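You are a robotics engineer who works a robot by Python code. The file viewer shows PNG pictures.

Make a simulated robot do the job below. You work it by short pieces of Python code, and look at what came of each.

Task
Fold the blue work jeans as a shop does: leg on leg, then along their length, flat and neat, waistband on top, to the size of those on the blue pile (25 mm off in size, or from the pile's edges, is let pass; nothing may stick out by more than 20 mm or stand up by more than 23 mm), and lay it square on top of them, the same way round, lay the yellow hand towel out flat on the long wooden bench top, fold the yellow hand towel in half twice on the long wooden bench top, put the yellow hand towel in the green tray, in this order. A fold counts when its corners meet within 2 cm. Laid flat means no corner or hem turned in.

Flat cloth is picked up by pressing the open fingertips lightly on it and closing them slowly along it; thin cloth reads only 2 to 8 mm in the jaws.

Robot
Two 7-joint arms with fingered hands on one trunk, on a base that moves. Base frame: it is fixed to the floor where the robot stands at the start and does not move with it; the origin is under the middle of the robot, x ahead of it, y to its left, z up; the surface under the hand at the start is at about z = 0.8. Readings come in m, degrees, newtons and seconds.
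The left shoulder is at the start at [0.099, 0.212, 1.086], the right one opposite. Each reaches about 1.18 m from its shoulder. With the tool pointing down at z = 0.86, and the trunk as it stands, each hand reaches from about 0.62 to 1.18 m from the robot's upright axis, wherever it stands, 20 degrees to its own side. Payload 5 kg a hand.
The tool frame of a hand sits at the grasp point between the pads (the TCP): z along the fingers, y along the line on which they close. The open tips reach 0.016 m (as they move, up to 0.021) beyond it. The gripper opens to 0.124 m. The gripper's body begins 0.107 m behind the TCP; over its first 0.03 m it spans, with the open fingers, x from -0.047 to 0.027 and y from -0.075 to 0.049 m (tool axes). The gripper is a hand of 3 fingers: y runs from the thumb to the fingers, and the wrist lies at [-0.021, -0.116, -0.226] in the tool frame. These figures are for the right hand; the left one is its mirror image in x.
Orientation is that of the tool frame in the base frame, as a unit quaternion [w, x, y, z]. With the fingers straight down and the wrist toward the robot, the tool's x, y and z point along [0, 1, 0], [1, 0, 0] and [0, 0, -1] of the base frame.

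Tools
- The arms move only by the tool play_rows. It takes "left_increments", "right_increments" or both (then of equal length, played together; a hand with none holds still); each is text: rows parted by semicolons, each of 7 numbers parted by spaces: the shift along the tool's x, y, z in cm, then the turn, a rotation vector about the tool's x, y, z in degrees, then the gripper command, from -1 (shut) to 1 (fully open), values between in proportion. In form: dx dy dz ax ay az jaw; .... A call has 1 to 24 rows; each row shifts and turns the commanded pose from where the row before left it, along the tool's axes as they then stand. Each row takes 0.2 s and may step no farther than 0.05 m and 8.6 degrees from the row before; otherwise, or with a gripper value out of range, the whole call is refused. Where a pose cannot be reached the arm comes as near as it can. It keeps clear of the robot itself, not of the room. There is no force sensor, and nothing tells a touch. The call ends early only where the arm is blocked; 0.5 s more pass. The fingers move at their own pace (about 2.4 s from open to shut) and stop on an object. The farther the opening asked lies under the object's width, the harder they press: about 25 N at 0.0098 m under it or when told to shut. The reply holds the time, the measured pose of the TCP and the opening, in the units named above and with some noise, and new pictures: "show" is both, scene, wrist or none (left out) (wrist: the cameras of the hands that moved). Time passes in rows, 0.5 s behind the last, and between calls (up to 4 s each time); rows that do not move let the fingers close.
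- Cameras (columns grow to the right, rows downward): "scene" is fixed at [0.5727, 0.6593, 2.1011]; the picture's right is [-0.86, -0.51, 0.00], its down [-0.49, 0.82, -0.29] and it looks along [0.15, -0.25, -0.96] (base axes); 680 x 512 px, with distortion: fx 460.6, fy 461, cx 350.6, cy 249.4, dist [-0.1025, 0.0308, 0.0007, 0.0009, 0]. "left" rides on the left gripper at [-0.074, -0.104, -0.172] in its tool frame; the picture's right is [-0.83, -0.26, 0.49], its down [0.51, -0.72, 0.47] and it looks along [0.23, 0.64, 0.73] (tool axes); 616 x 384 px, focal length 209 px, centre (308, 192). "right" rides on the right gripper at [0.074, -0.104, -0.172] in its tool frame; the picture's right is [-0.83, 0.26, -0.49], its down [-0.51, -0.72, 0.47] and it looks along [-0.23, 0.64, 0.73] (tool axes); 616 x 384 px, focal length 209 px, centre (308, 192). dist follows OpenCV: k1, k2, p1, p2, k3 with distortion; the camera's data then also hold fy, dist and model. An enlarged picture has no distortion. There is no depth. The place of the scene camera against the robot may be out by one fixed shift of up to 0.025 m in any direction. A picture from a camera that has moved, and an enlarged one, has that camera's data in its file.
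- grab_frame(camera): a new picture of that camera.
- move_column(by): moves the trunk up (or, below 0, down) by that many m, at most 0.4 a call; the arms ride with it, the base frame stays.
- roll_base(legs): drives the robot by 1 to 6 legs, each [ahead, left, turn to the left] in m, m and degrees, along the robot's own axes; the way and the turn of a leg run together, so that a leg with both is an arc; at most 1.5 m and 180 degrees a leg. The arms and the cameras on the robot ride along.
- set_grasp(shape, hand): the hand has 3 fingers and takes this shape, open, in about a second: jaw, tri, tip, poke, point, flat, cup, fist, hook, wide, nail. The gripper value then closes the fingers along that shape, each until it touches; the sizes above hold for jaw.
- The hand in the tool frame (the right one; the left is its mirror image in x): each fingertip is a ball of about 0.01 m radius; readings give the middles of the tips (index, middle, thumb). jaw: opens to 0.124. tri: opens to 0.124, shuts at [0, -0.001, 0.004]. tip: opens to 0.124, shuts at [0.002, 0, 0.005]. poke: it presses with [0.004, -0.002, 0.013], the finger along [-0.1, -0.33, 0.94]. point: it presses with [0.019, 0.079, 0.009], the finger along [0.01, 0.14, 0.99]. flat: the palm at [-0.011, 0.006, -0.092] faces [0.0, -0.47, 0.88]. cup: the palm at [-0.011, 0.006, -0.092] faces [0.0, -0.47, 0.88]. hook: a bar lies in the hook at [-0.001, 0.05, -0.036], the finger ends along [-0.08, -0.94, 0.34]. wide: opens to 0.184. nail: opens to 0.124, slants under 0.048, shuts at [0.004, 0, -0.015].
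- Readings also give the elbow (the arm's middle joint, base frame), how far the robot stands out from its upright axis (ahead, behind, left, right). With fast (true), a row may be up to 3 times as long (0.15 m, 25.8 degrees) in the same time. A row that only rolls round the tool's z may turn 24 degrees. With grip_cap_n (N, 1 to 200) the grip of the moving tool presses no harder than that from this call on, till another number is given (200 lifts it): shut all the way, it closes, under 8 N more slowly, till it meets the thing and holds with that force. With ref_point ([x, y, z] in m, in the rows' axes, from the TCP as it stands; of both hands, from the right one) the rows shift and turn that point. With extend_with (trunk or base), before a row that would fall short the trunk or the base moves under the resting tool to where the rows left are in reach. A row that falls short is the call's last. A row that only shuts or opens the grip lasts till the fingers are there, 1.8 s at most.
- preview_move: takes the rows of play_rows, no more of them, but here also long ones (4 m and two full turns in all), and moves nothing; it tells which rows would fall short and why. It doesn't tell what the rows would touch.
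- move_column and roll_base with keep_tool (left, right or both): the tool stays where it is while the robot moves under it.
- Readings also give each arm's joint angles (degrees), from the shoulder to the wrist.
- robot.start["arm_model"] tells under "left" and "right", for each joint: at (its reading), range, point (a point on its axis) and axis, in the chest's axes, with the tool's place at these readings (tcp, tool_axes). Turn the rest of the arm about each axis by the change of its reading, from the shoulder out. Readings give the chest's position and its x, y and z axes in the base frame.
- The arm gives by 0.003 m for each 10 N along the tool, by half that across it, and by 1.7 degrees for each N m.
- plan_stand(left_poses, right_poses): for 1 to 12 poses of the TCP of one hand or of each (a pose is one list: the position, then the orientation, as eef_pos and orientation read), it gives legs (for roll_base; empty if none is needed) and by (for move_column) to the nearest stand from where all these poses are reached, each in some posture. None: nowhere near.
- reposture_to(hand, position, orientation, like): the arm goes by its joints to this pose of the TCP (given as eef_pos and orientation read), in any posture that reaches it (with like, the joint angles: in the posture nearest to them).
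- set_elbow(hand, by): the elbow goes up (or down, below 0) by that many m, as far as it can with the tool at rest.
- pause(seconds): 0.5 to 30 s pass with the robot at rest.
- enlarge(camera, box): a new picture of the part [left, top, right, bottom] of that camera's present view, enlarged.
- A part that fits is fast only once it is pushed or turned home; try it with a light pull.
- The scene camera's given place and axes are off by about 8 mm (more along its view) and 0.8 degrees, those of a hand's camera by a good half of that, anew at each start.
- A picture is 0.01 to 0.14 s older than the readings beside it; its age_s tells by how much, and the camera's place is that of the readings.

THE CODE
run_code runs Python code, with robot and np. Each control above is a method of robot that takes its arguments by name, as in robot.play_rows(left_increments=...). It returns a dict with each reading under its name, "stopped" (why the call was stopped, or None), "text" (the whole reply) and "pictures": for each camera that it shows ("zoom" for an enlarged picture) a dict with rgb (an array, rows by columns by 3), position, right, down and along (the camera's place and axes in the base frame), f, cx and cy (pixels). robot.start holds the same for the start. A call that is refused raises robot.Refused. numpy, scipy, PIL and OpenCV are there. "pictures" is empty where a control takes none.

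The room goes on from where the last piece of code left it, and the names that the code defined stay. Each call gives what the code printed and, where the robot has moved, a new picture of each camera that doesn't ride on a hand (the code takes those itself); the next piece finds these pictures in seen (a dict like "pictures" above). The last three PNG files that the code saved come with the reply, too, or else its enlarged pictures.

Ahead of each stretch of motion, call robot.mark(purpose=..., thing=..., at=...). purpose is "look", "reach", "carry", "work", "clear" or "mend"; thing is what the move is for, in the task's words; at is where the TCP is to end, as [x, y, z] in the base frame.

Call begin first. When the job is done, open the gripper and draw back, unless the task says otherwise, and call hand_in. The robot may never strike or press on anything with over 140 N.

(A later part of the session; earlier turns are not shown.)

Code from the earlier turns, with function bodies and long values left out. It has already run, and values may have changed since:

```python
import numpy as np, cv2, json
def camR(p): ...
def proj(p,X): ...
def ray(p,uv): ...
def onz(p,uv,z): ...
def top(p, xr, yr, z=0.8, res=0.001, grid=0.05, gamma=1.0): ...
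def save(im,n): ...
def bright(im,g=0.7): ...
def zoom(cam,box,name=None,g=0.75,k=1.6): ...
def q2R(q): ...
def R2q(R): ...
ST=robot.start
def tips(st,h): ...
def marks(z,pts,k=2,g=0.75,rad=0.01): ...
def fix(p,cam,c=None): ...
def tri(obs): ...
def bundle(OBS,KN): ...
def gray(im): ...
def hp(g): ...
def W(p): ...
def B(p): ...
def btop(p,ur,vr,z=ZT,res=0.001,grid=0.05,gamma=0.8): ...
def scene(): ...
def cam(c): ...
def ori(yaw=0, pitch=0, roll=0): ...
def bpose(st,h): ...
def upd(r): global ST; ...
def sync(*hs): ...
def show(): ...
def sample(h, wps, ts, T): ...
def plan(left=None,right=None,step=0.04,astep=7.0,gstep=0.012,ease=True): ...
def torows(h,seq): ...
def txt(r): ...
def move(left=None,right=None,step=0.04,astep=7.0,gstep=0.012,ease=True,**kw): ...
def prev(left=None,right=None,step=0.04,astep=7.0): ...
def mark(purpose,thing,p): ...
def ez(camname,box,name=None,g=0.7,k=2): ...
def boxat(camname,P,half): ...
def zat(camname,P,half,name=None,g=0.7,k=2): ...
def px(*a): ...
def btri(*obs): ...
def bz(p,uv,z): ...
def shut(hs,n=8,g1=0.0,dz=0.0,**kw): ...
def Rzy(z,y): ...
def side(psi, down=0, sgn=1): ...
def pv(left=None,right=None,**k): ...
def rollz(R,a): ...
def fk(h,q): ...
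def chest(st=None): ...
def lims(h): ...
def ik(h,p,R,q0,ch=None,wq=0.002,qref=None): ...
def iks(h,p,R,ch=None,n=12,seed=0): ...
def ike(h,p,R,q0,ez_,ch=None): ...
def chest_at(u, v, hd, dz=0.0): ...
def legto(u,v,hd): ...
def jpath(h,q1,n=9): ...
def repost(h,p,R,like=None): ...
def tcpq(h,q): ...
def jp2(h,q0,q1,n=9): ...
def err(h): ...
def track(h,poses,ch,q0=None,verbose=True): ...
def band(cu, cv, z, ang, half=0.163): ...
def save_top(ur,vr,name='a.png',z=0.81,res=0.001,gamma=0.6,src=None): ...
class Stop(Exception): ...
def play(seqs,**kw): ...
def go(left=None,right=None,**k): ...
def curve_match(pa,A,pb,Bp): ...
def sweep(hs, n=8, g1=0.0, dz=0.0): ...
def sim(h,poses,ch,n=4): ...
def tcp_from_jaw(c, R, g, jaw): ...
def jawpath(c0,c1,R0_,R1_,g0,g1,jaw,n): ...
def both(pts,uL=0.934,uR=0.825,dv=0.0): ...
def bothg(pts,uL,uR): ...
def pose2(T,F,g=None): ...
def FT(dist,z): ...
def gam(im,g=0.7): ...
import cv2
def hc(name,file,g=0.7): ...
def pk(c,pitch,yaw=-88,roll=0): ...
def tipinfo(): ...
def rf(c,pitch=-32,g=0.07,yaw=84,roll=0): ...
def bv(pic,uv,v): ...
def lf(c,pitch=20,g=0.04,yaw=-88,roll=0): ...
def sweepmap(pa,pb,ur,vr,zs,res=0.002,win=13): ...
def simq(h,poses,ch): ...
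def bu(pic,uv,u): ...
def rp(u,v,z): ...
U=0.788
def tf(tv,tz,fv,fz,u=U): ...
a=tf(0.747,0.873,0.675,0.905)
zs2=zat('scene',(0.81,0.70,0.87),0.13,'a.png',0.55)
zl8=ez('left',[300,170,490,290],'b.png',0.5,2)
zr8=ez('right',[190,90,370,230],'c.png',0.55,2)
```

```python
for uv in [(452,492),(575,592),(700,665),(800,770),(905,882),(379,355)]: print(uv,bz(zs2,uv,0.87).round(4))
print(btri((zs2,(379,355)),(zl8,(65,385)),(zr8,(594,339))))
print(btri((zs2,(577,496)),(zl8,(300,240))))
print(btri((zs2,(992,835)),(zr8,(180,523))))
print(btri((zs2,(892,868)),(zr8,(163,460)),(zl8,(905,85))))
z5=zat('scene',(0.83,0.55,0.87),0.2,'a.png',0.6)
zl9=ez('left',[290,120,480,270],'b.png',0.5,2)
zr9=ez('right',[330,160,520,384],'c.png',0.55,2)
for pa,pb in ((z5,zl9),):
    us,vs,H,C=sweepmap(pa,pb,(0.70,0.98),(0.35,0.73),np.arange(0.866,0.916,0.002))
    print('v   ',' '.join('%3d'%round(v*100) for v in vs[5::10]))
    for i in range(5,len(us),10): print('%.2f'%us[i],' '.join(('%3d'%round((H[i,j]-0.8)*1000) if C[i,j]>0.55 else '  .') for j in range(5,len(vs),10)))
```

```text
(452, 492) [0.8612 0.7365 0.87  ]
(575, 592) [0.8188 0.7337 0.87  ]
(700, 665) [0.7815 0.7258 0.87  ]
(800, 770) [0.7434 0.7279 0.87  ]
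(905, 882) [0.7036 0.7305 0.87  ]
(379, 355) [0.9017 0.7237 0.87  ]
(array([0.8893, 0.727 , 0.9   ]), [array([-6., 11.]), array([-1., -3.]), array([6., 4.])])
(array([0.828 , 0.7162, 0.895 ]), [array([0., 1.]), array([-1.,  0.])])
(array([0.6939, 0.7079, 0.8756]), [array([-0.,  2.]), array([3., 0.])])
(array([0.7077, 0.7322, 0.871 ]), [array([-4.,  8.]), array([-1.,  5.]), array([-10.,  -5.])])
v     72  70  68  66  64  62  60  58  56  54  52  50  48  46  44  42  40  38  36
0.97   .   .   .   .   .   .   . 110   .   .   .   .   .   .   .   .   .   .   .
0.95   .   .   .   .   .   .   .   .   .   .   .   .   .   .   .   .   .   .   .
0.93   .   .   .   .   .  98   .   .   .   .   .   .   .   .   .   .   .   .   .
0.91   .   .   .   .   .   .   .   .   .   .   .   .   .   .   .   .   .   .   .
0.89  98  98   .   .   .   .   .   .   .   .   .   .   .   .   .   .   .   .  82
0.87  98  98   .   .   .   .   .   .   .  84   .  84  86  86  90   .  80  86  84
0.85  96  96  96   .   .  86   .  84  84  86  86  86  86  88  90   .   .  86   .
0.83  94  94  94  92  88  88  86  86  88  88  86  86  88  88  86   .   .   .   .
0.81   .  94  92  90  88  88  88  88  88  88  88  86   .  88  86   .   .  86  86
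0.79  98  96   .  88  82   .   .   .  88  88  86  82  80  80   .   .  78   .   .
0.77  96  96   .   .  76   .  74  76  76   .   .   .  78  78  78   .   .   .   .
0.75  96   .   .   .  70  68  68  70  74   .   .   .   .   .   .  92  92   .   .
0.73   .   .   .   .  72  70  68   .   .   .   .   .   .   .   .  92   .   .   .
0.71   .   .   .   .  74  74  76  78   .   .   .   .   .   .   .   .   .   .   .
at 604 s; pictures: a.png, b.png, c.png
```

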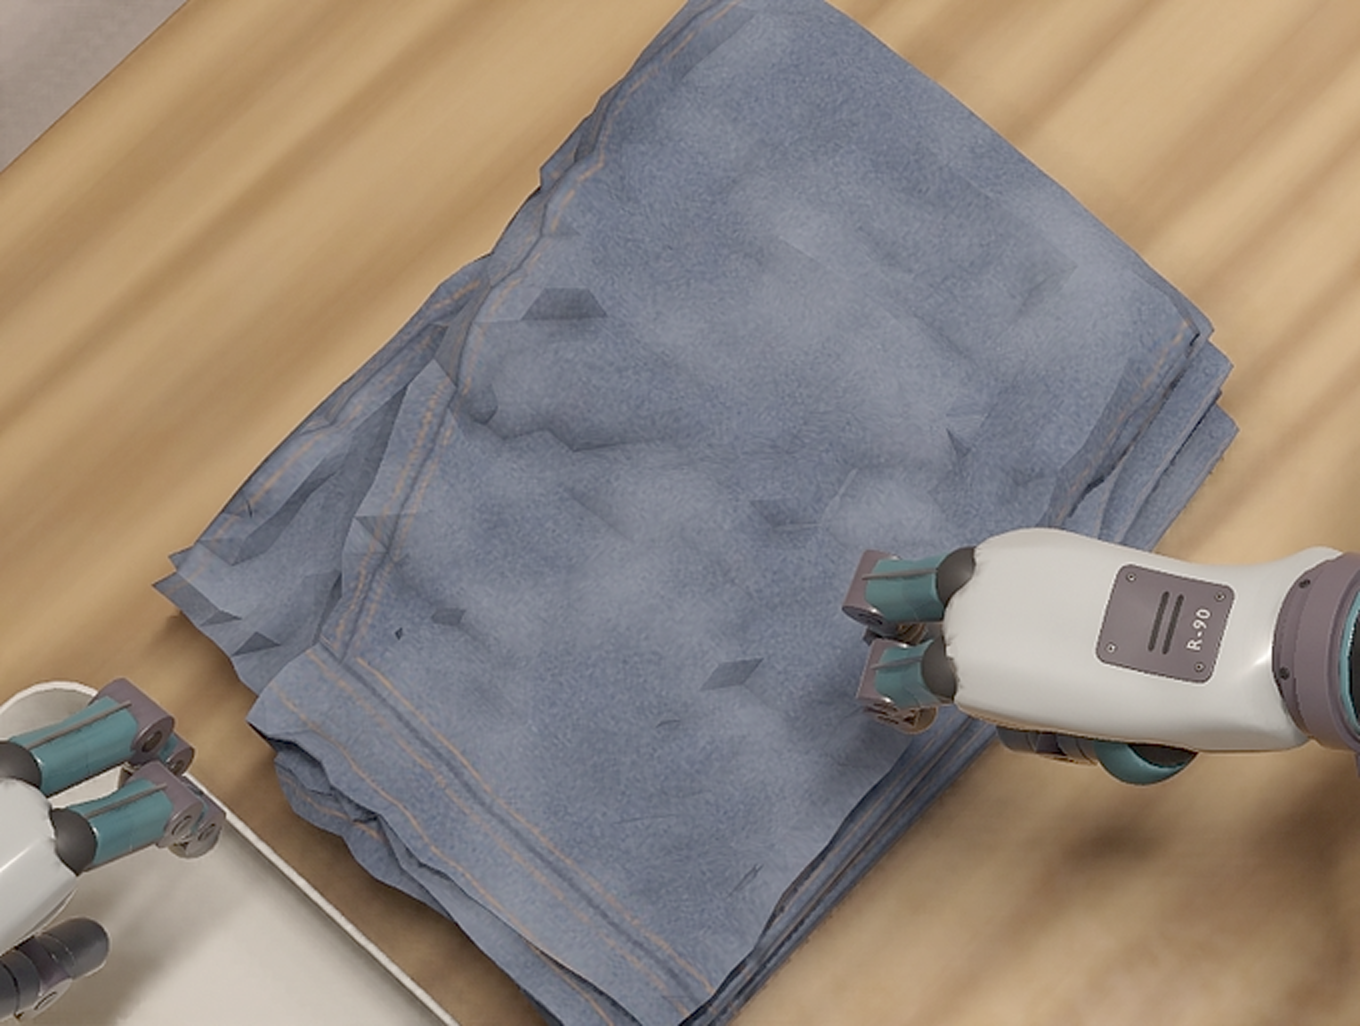

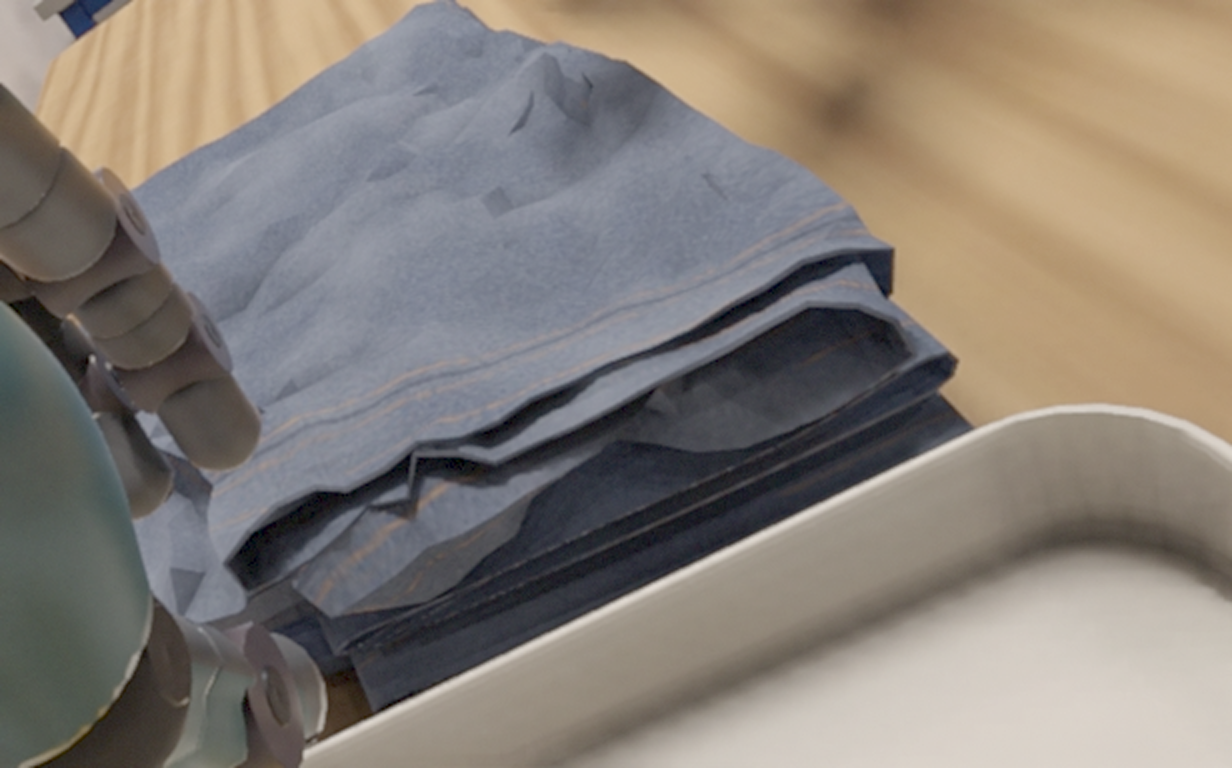

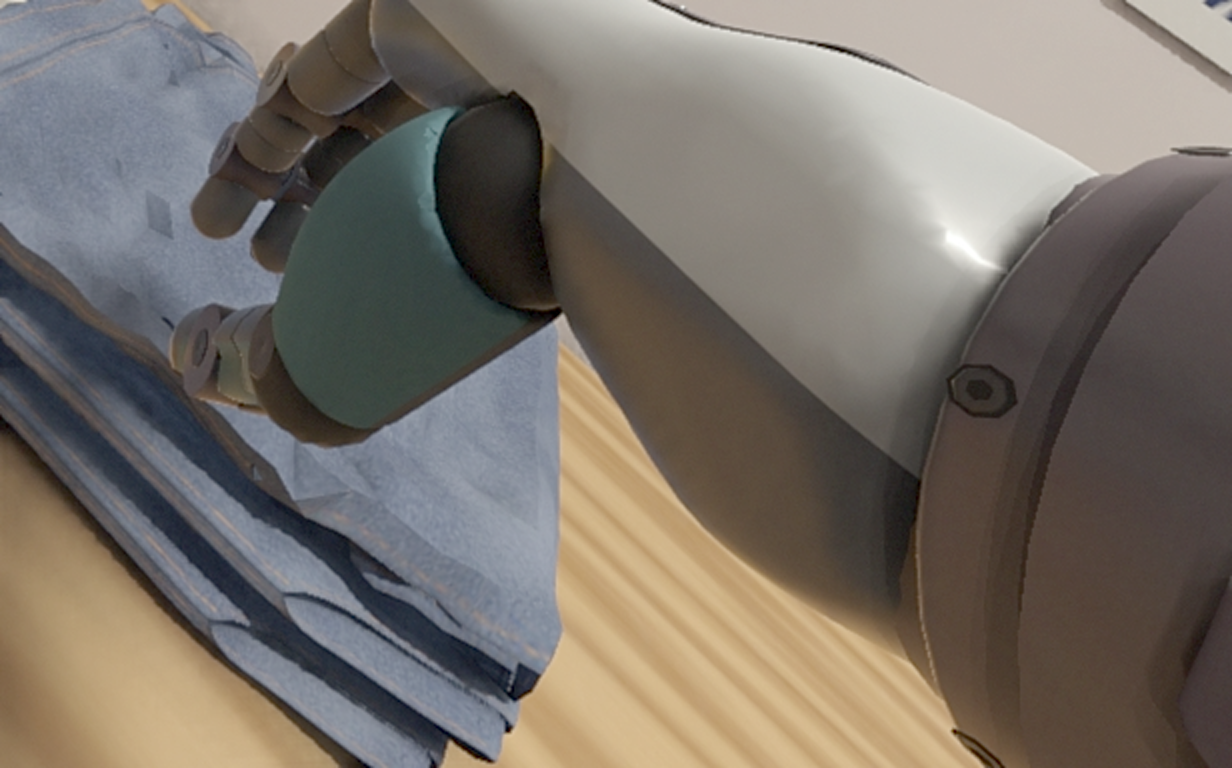

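```python
def epi(pa,uv,pb,zs=(0.88,0.89,0.90,0.91,0.92)):
    return [(z,bz(pa,uv,z)[:2].round(3).tolist(),((proj(pb,W(bz(pa,uv,z))))*2).round(0).tolist()) for z in zs]
for uv in [(432,362),(355,515),(565,288),(185,548)]:
    print(uv); 
    for e in epi(z5,uv,zr8): print('   ',e)
print(bz(zl9,(540,50),0.89),bz(zl9,(540,50),0.90),bz(zl9,(540,50),0.88))
```

```text
(432, 362)
    (0.88, [0.95, 0.573], [908.0, 601.0])
    (0.89, [0.945, 0.574], [917.0, 585.0])
    (0.9, [0.941, 0.576], [927.0, 569.0])
    (0.91, [0.937, 0.577], [936.0, 551.0])
    (0.92, [0.933, 0.578], [946.0, 534.0])
(355, 515)
    (0.88, [0.926, 0.638], [775.0, 511.0])
    (0.89, [0.922, 0.639], [783.0, 494.0])
    (0.9, [0.918, 0.64], [791.0, 476.0])
    (0.91, [0.914, 0.641], [800.0, 458.0])
    (0.92, [0.91, 0.641], [809.0, 439.0])
(565, 288)
    (0.88, [0.933, 0.515], [1003.0, 709.0])
    (0.89, [0.928, 0.517], [1013.0, 693.0])
    (0.9, [0.924, 0.519], [1024.0, 676.0])
    (0.91, [0.92, 0.521], [1035.0, 659.0])
    (0.92, [0.916, 0.523], [1046.0, 641.0])
(185, 548)
    (0.88, [0.966, 0.692], [723.0, 416.0])
    (0.89, [0.961, 0.692], [730.0, 399.0])
    (0.9, [0.957, 0.692], [738.0, 382.0])
    (0.91, [0.953, 0.693], [745.0, 365.0])
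    (0.92, [0.948, 0.693], [753.0, 347.0])
[0.7231 0.5174 0.89  ] [0.7263 0.54   0.9   ] [0.72   0.4947 0.88  ]
at 604 s; pictures: none, as the robot has not moved
```

```python
mark('reach','yellow hand towel',(0.745,0.907,0.825))
Lw=[((0.83,0.75,0.99),ori(-50,14),0.04),((0.78,0.68,0.99),ori(0,8),0.04)]
Rw=[((0.79,0.53,1.0),ori(45,15),0.035),((0.90,0.53,1.0),ori(65,10),0.04)]
print(pv(left=Lw,right=Rw))
track('left',[(p,R) for p,R,g in Lw],chest()); track('right',[(p,R) for p,R,g in Rw],chest())
```

```text
14 rows: every row is in reach
   left [0.83 0.75 0.99] [ 90.  67. -50. 104. 100. -55. -24.] e 0.000 m 40 elb [0.35 1.08 1.09]
   left [0.78 0.68 0.99] [ 94.  61. -56. 128.  47. -82.  58.] e 0.000 m 16 elb [0.39 1.06 1.08]
   right [0.79 0.53 1.  ] [114.  38. -80. 118.  53. -57.  45.] e 0.000 m 25 elb [ 0.58 -0.03  1.13]
   right [0.9  0.53 1.  ] [108.  29. -68.  91.  83. -58.  -6.] e 0.000 m 51 elb [0.61 0.03 1.09]
at 604 s; pictures: scene
```

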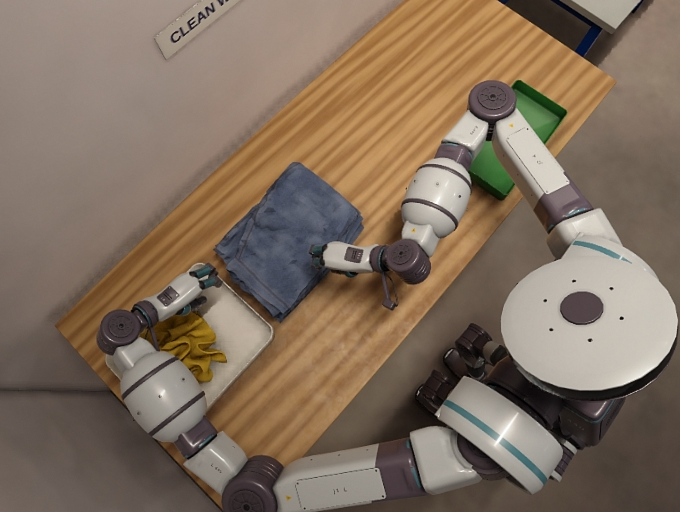

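```python
go(left=Lw,right=Rw); show()
zt=zat('scene',(0.85,0.97,0.83),0.16,'a.png',0.8)
l=hc('left','b.png',0.6); r=hc('right','c.png',0.6)
```

```text
left p [0.7802 0.6805 0.9906] err [0.2 0.5 0.6] ang 0.5 open 0.0402 q [101.4, 63.3, -64.4, 127.9, 48.4, -78.4, 60.7] elb [0.39 1.06 1.11]
right p [0.8991 0.5298 0.9991] err [-0.9 -0.2 -0.9] ang 0.5 open 0.0386 q [124.1, 31.6, -91.4, 91.3, 96.7, -43.3, -6.0] elb [0.61 0.01 1.2 ]
base [0.0917 0.4302] 1.4000000000000004 trunk [-0.374, 0.19] t 607.5 stopped None
at 607 s; pictures: scene, a.png, b.png, c.png
```

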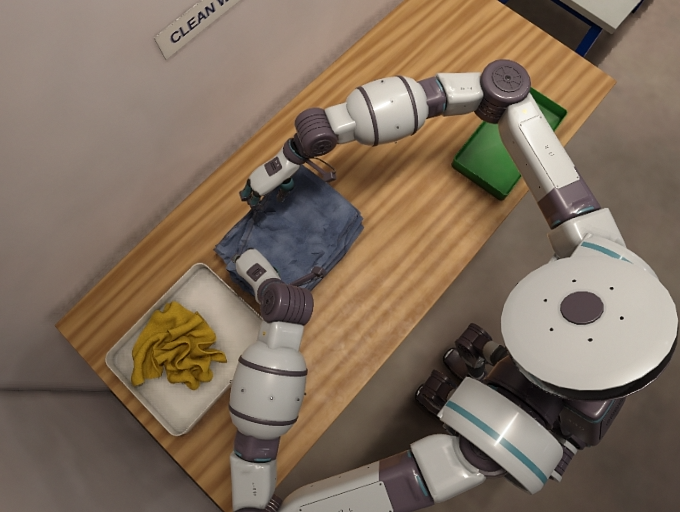

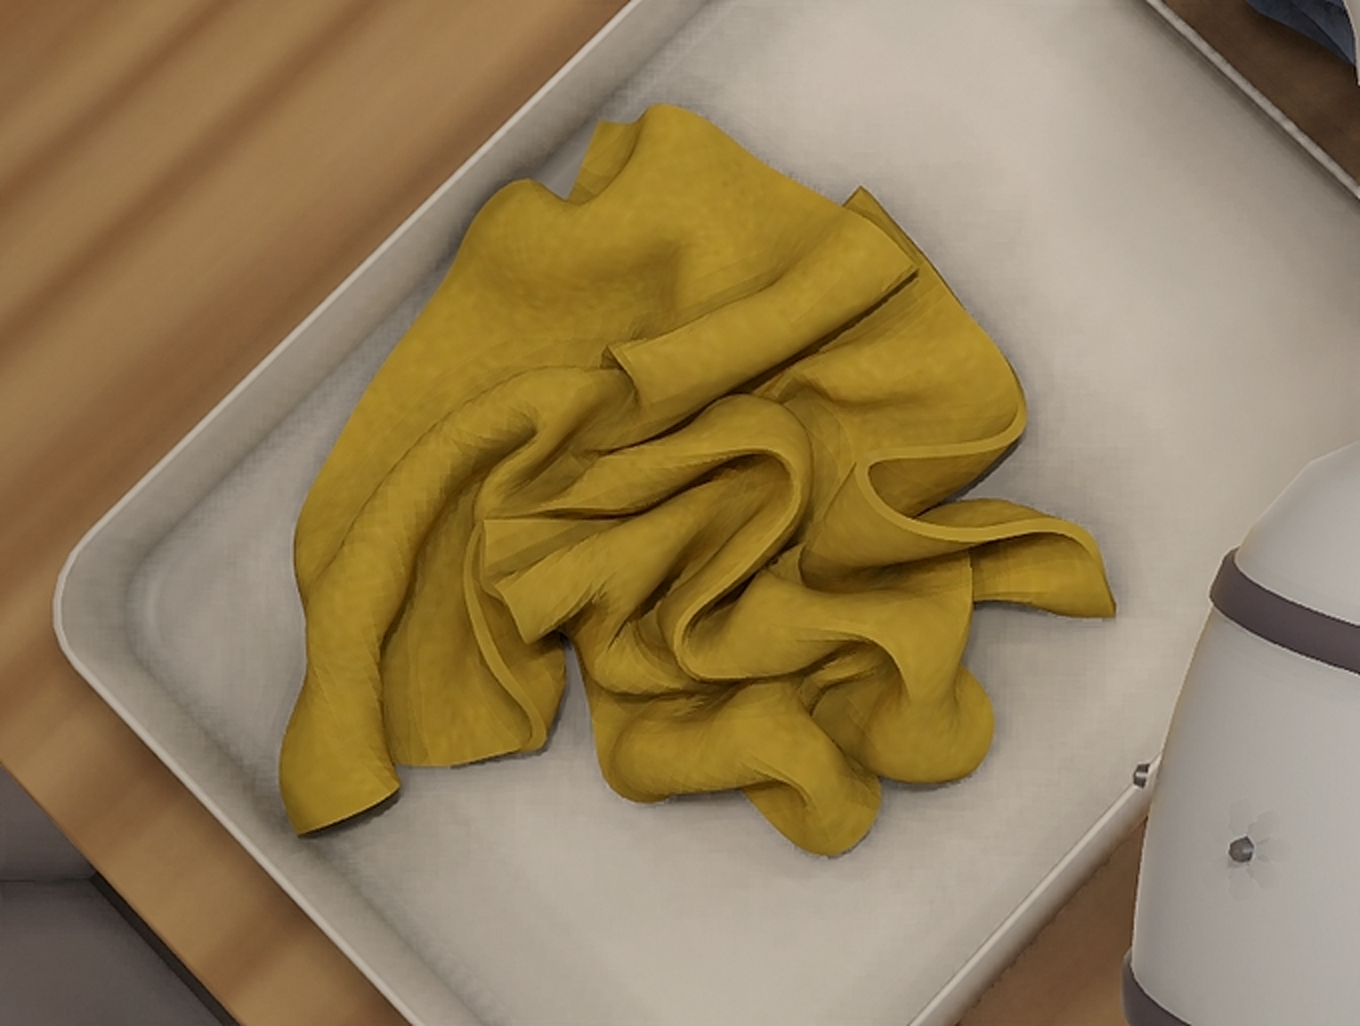

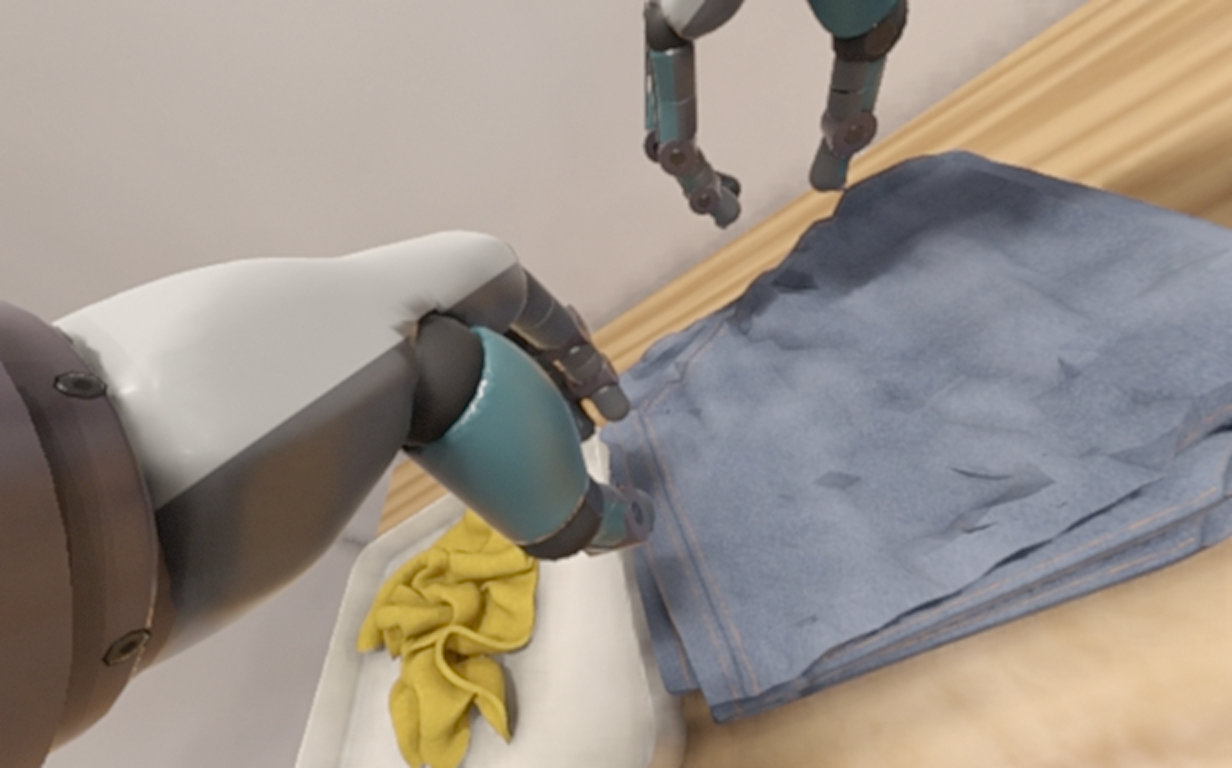

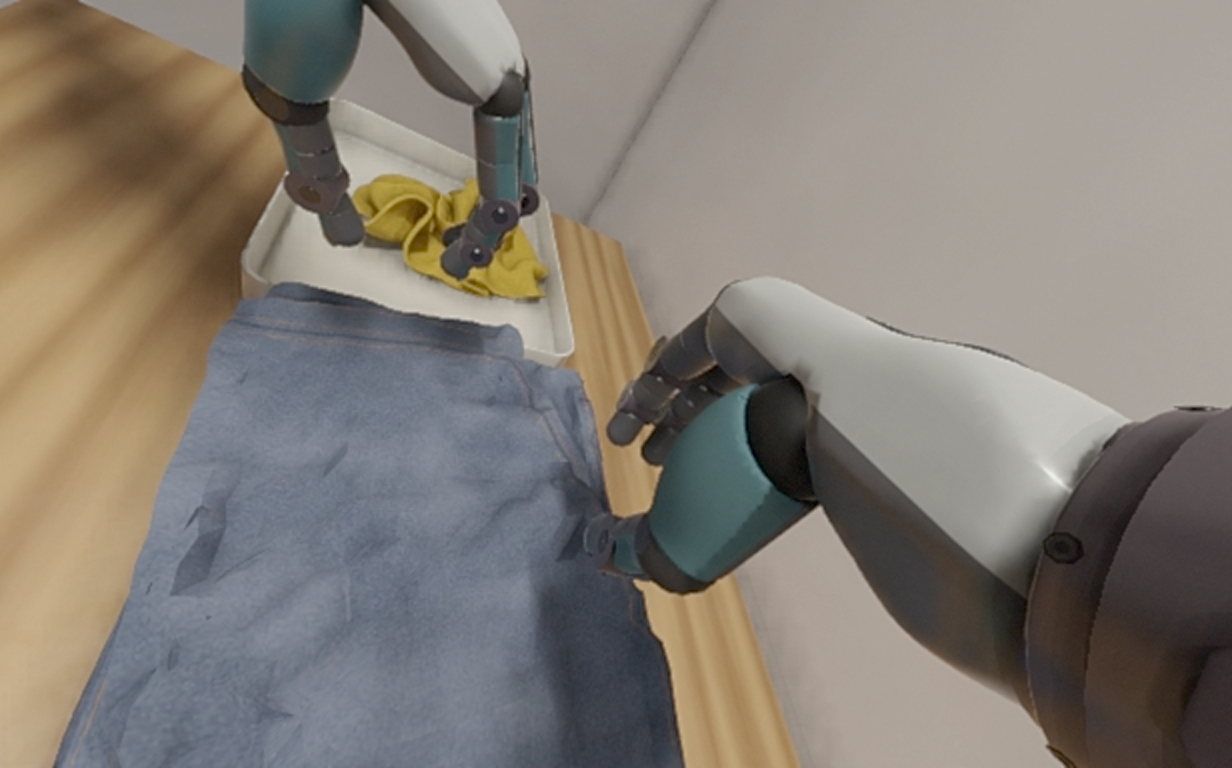

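```python
zlq=ez('left',[300,60,616,300],None,0.6,2); zrq=ez('right',[60,150,360,384],None,0.6,2)
for pa,pb in ((z5,zlq),(zlq,zrq)):
    us,vs,H,C=sweepmap(pa,pb,(0.70,0.98),(0.35,0.73),np.arange(0.866,0.92,0.002),win=9)
    print('v   ',' '.join('%3d'%round(v*100) for v in vs[5::10]))
    for i in range(5,len(us),10): print('%.2f'%us[i],' '.join(('%3d'%round((H[i,j]-0.8)*1000) if C[i,j]>0.6 else '  .') for j in range(5,len(vs),10)))
zb=zat('scene',(0.94,0.91,0.825),0.055,'a.png',0.8)
zrb=ez('right',[225,105,295,160],'b.png',0.8,2)
zla=ez('left',[170,290,290,384],'c.png',0.8,2)
```

```text
v     72  70  68  66  64  62  60  58  56  54  52  50  48  46  44  42  40  38  36
0.97   .   .  88  92 114 114  88  88  88 106 104 108 108 108   .   .   .   .   .
0.95   .  84  82  92  96 114   .  88  90  66   . 102 110 106 120   .   .   .   .
0.93   .   .  88  90   . 104   .   .   .   .   .   .   . 100  98   .   .   .   .
0.91   .   .  96   . 104 106  88  94  92 110 108   .  92  96  92  94  90   . 120
0.89   .  90   .   . 102  98  96  94  92 110   .  84   .   .  92  96  96  90  86
0.87   .   . 104 106  96  96  94  92  92  92   .  90   .   .  96   .   .   .  76
0.85   .   .   . 102  96  96  96  94  94  94  92  92  96  96  92   .  86   .   .
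0.83   .   .   .  96  96  98  98  98  96  94  94  96 100 100   .  84  84   .   .
0.81   .   .  98 100  98 100 100 100  98  98  94  94  80  72  86  84   .   .   .
0.79   .  82  92  94  92  94  98  98  98  96  94  92  88  90  86   .   .   .   .
0.77   .   .   .   .   .  92  94  94  94   . 108  96  88  86   .   .   .   .   .
0.75   .   .   .   .   .   . 104  98   .   .   .   .   .   .   .  66   .   .   .
0.73   .   .   .   .   .   .   .   .   .   .  82   .   .   .   .  72   .   .   .
0.71   .   .   .   .   .   .   .   .   .   .   .   .   .   .   .   .   .   .   .
v     72  70  68  66  64  62  60  58  56  54  52  50  48  46  44  42  40  38  36
0.97   .   .   .   . 118   .  90  90  90   .   .   . 114 108   .  66  68   .   .
0.95   .   . 104  96 100   .   .  92  92   .   .   . 116 110   .   .  74   .   .
0.93   .   .  88  96 100 102   . 100 100   .   .   . 116 112   .   .   .   .   .
0.91  76   .   .   . 104 106 108 104 104 110 108  94  94  90   .   .   .   .   .
0.89   .   .   .   .  96  96  94  94  98 108  94  94  92  94  84   .   .   .   .
0.87 100   . 102 102  94  94  94  92  94  96  96  94  94  98  92  94   .   .   .
0.85  96 100 100  96  92  94  94  92  94  94  96  96  98 104  96 120   .   .   .
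0.83   . 102  96  96  92  96  96  94  96  96  94  96  98   .   .   .   .   .   .
0.81 114   .  92  96  94  94  96  96  96  96  96  94  96  70  90  88   .   .   .
0.79  80  84  86  84  88  86  88  88  92  94  92  90  92  92  92   .   .   .   .
0.77   .   .   . 120   .  82  82  84  84  88  86  86   .   .   .   .   .   .   .
0.75   .   .   . 116 120   .   .  78  80  80  84  86   .   .   .   .   .   .   .
0.73  98   .   .   .   . 120   .   .  84  86  88   . 120   .   .   .   .   .   .
0.71   . 116   .   .   . 116 106   .   .   .   .   .   . 120 120 120 120   .   .
at 607 s; pictures: a.png, b.png, c.png
```

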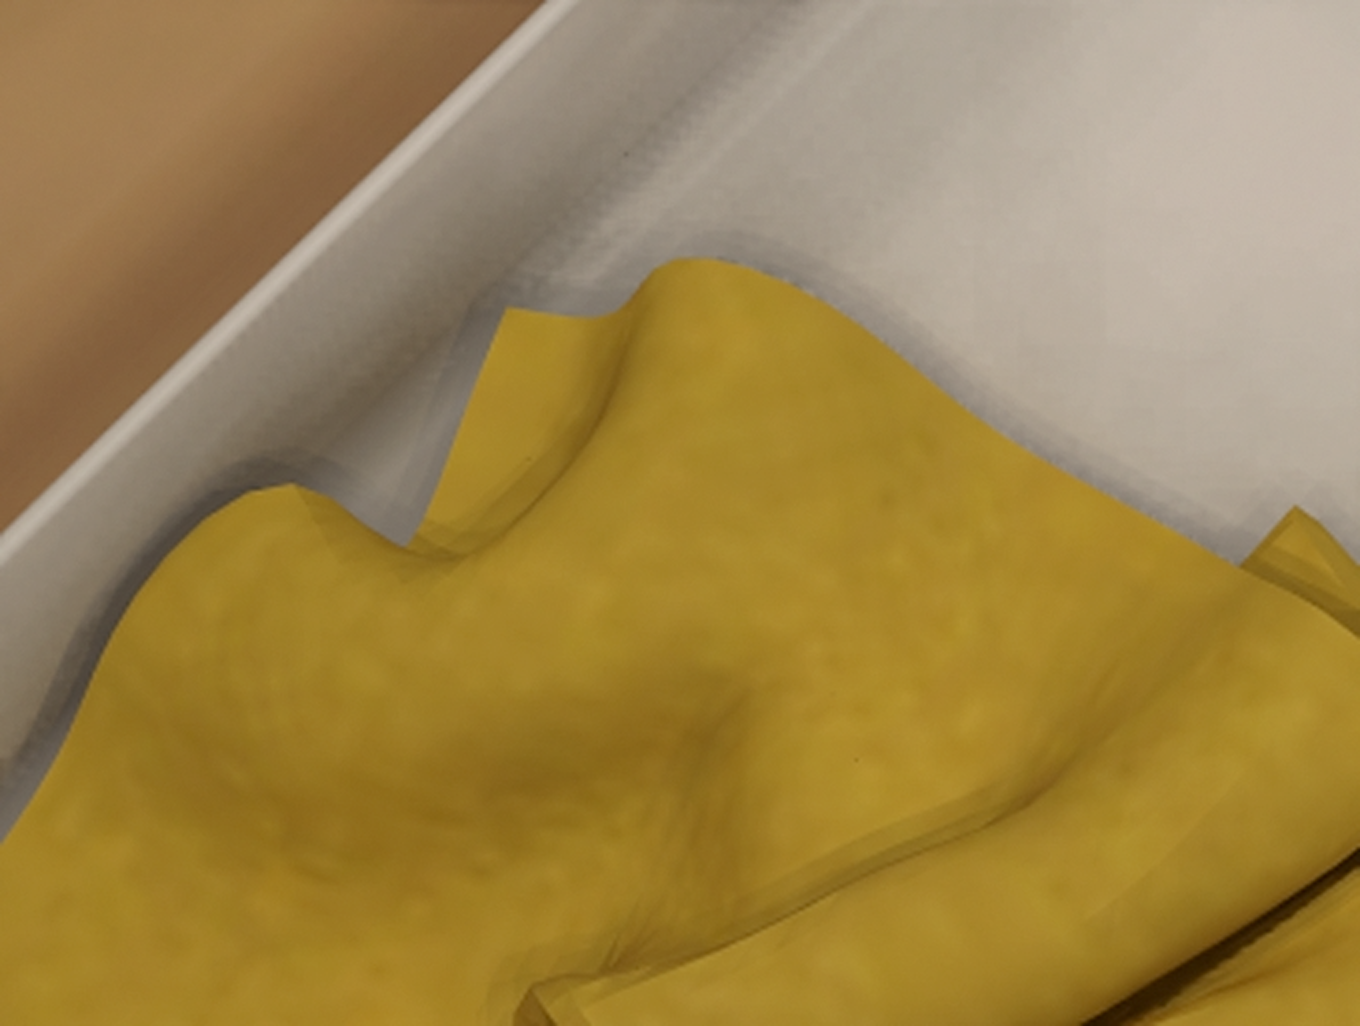

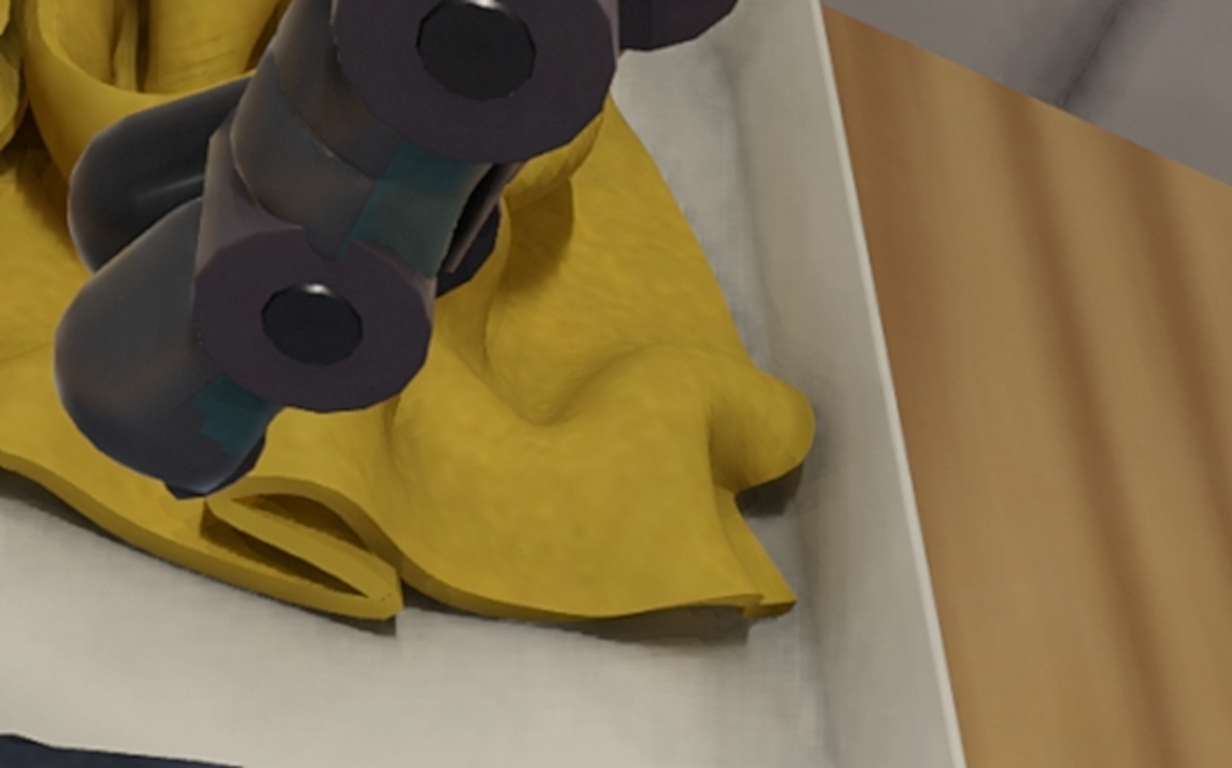

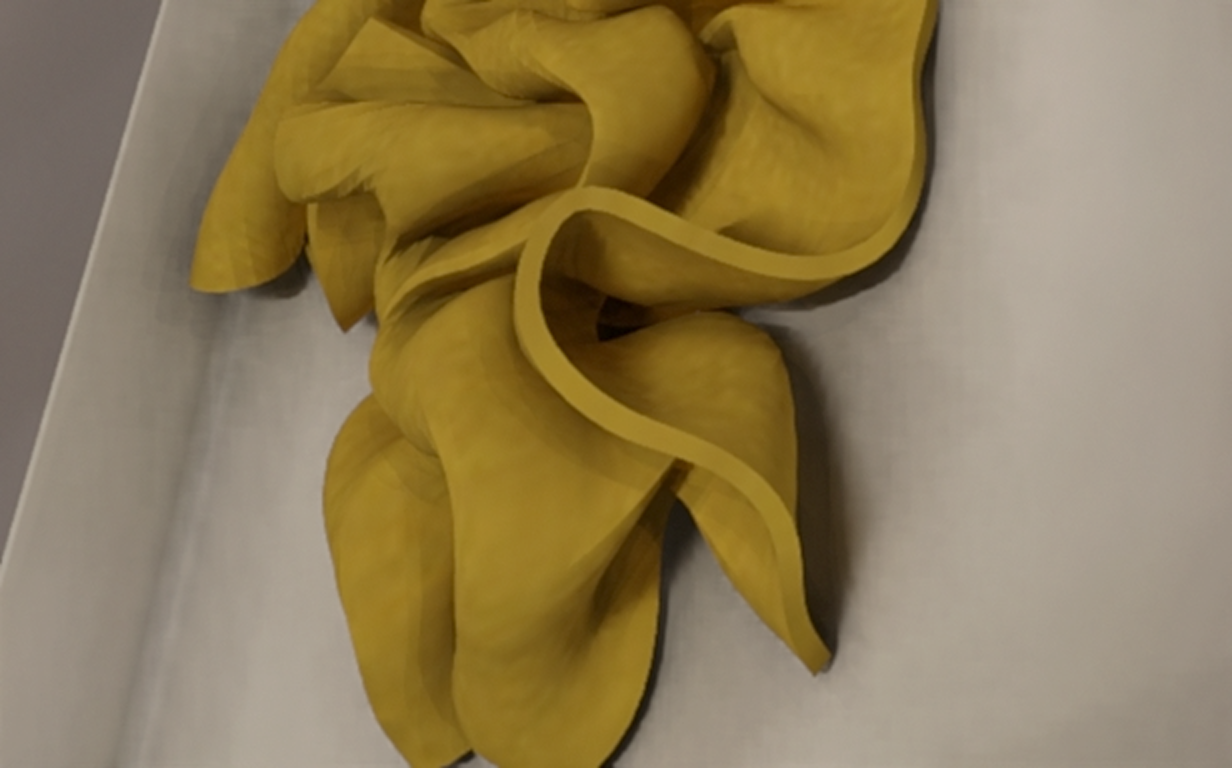

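```python
zlk=ez('left',[320,65,500,200],'a.png',0.45,2)
zrk=ez('right',[250,230,400,384],'b.png',0.45,2)
im=gam(z5['rgb'],0.6); save(cv2.resize(im[0:300,150:450],None,fx=4,fy=4,interpolation=cv2.INTER_CUBIC),'c.png')
```

```text
at 607 s; pictures: a.png, b.png, c.png
```

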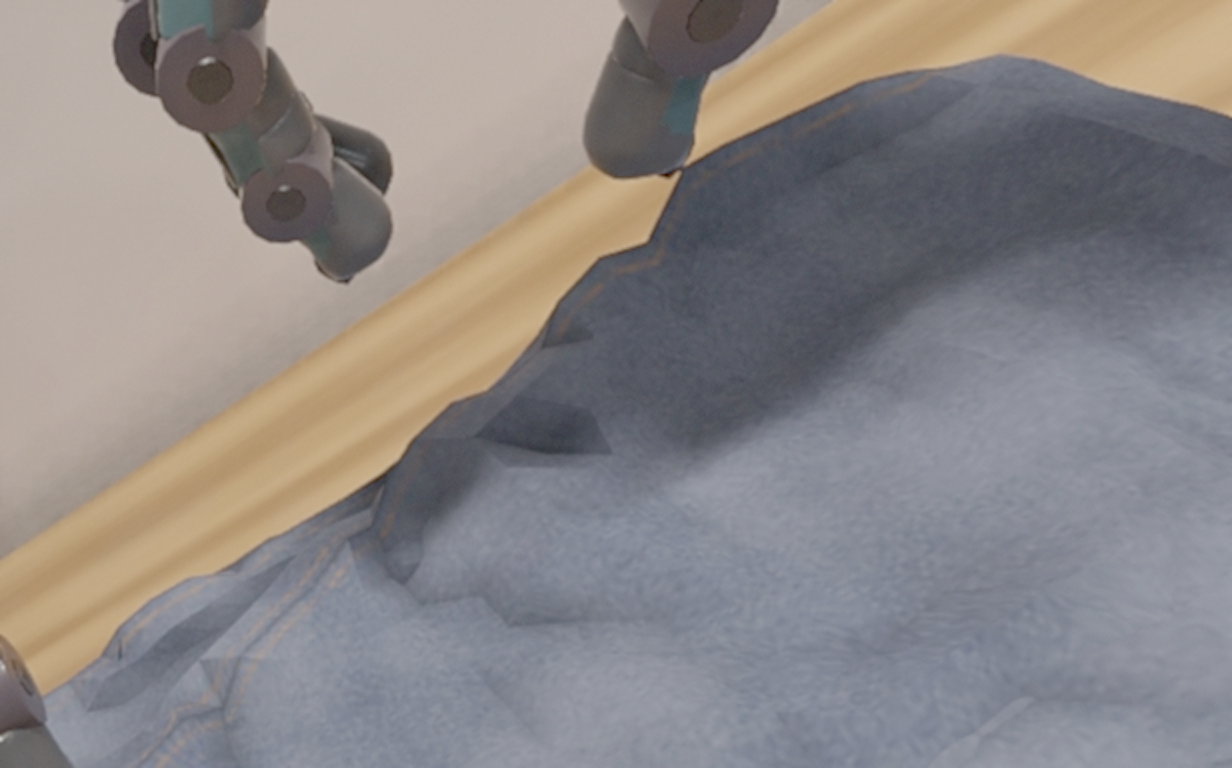

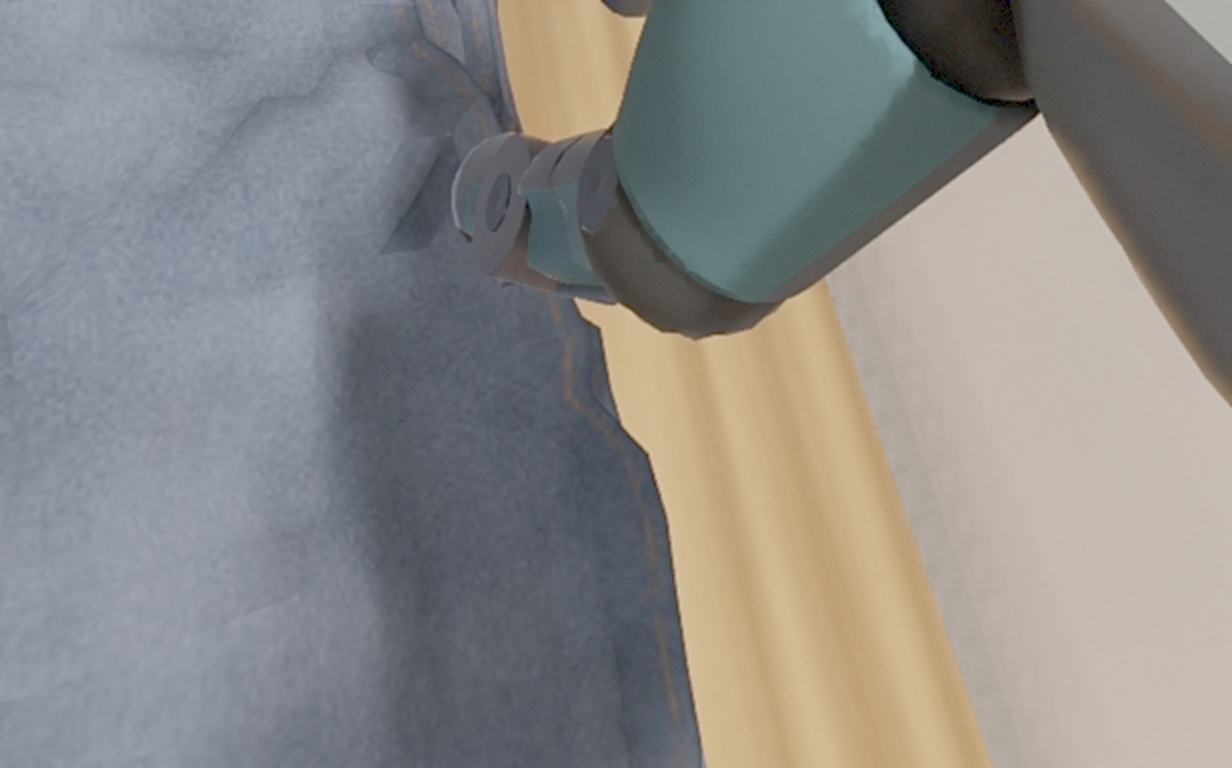

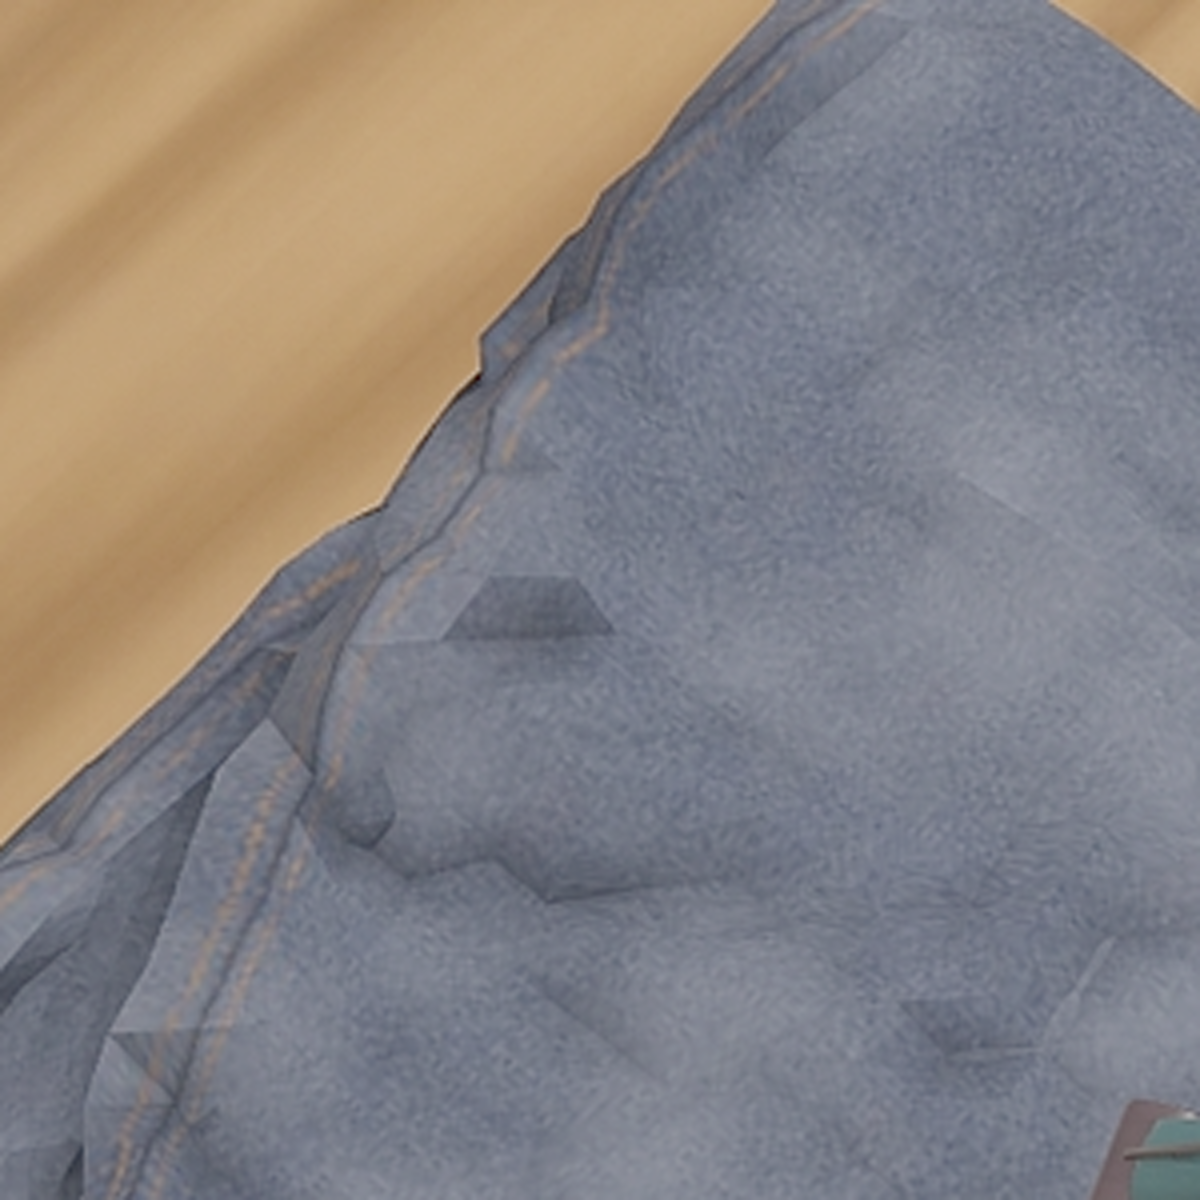

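```python
c2z=lambda x,y:(300+x/2,y/2)
print('stitch kink',btri((z5,c2z(603,330)),(zlk,(660,261)),(zrk,(570,398))))
print('facet right',btri((z5,c2z(613,633)),(zlk,(611,453)),(zrk,(380,252))))
print('facet left',btri((z5,c2z(443,640)),(zlk,(478,436)),(zrk,(450,135))))
print('valley',btri((z5,c2z(548,902)),(zlk,(512,623)),(zrk,(262,100))))
print('tri',btri((z5,c2z(110,1032)),(zlk,(200,660))))
print('k',btri((z5,c2z(483,470)),(zlk,(543,346))))
print('peak',btri((z5,c2z(300,820)),(zlk,(350,545))))
print('mid ref',btri((z5,c2z(1112,938)),(zlk,(1032,700))))
```

```text
stitch kink (array([0.9424, 0.4769, 0.9173]), [array([-1.,  3.]), array([-3., -3.]), array([0., 6.])])
facet right (array([0.9024, 0.518 , 0.9024]), [array([-1.,  2.]), array([-1., -2.]), array([-1.,  3.])])
facet left (array([0.9193, 0.5435, 0.9178]), [array([0., 2.]), array([-1., -1.]), array([1., 2.])])
valley (array([0.8771, 0.5636, 0.8911]), [array([ 0., -0.]), array([0., 1.]), array([ 1., -0.])])
tri (array([0.9165, 0.6405, 0.9033]), [array([-0.,  0.]), array([ 0., -0.])])
k (array([0.9413, 0.5122, 0.9138]), [array([-1.,  0.]), array([ 1., -1.])])
peak (array([0.9178, 0.5866, 0.9094]), [array([-1.,  0.]), array([ 1., -0.])])
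mid ref (array([0.7917, 0.4954, 0.8875]), [array([-2., -0.]), array([3., 0.])])
at 607 s; pictures: none, as the robot has not moved
```

```python
mark('work','blue work jeans',(0.935,0.515,0.89))
RP=ori(95,0)
def rp(u,v,z,g=0.03): return (np.array([u,v,z+0.004]),RP,g)
cs=[(0.952,0.445),(0.932,0.515),(0.913,0.59)]
go(right=[rp(0.94,0.46,0.96),rp(cs[0][0]-0.003,cs[0][1],0.935),rp(*cs[0],0.888)],step=0.025); print(err('right').round(4))
for a,b in zip(cs[:-1],cs[1:]):
    go(right=[rp(a[0],a[1]+0.004,0.928),rp(b[0]-0.003,b[1]-0.004,0.936),rp(*b,0.889)],step=0.025); print(err('right').round(4))
mark('reach','yellow hand towel',(0.95,0.90,0.82))
go(right=[rp(0.913,0.59,0.93),((0.90,0.56,1.0),ori(72,10),0.04)]); show()
zlk=ez('left',[300,65,520,230],'a.png',0.45,2)
zrk=ez('right',[230,200,400,384],'b.png',0.45,2)
z5=zat('scene',(0.90,0.50,0.89),0.14,'c.png',0.55)
```

```text
[ 0.0001 -0.0004  0.    ]
[ 0.     -0.0007  0.0007]
[-0.0003 -0.0026  0.0008]
left p [0.7806 0.6811 0.9903] err [0.6 1.1 0.3] ang 0.4 open 0.0402 q [101.1, 63.3, -64.6, 127.8, 48.2, -78.2, 60.6] elb [0.39 1.06 1.11]
right p [0.8994 0.5599 0.9999] err [-0.6 -0.1 -0.1] ang 0.3 open 0.0376 q [122.8, 27.8, -90.1, 86.8, 103.1, -44.8, -16.0] elb [0.62 0.04 1.19]
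base [0.0917 0.4302] 1.4000000000000004 trunk [-0.374, 0.19] t 615.8 stopped None
at 616 s; pictures: scene, a.png, b.png, c.png
```

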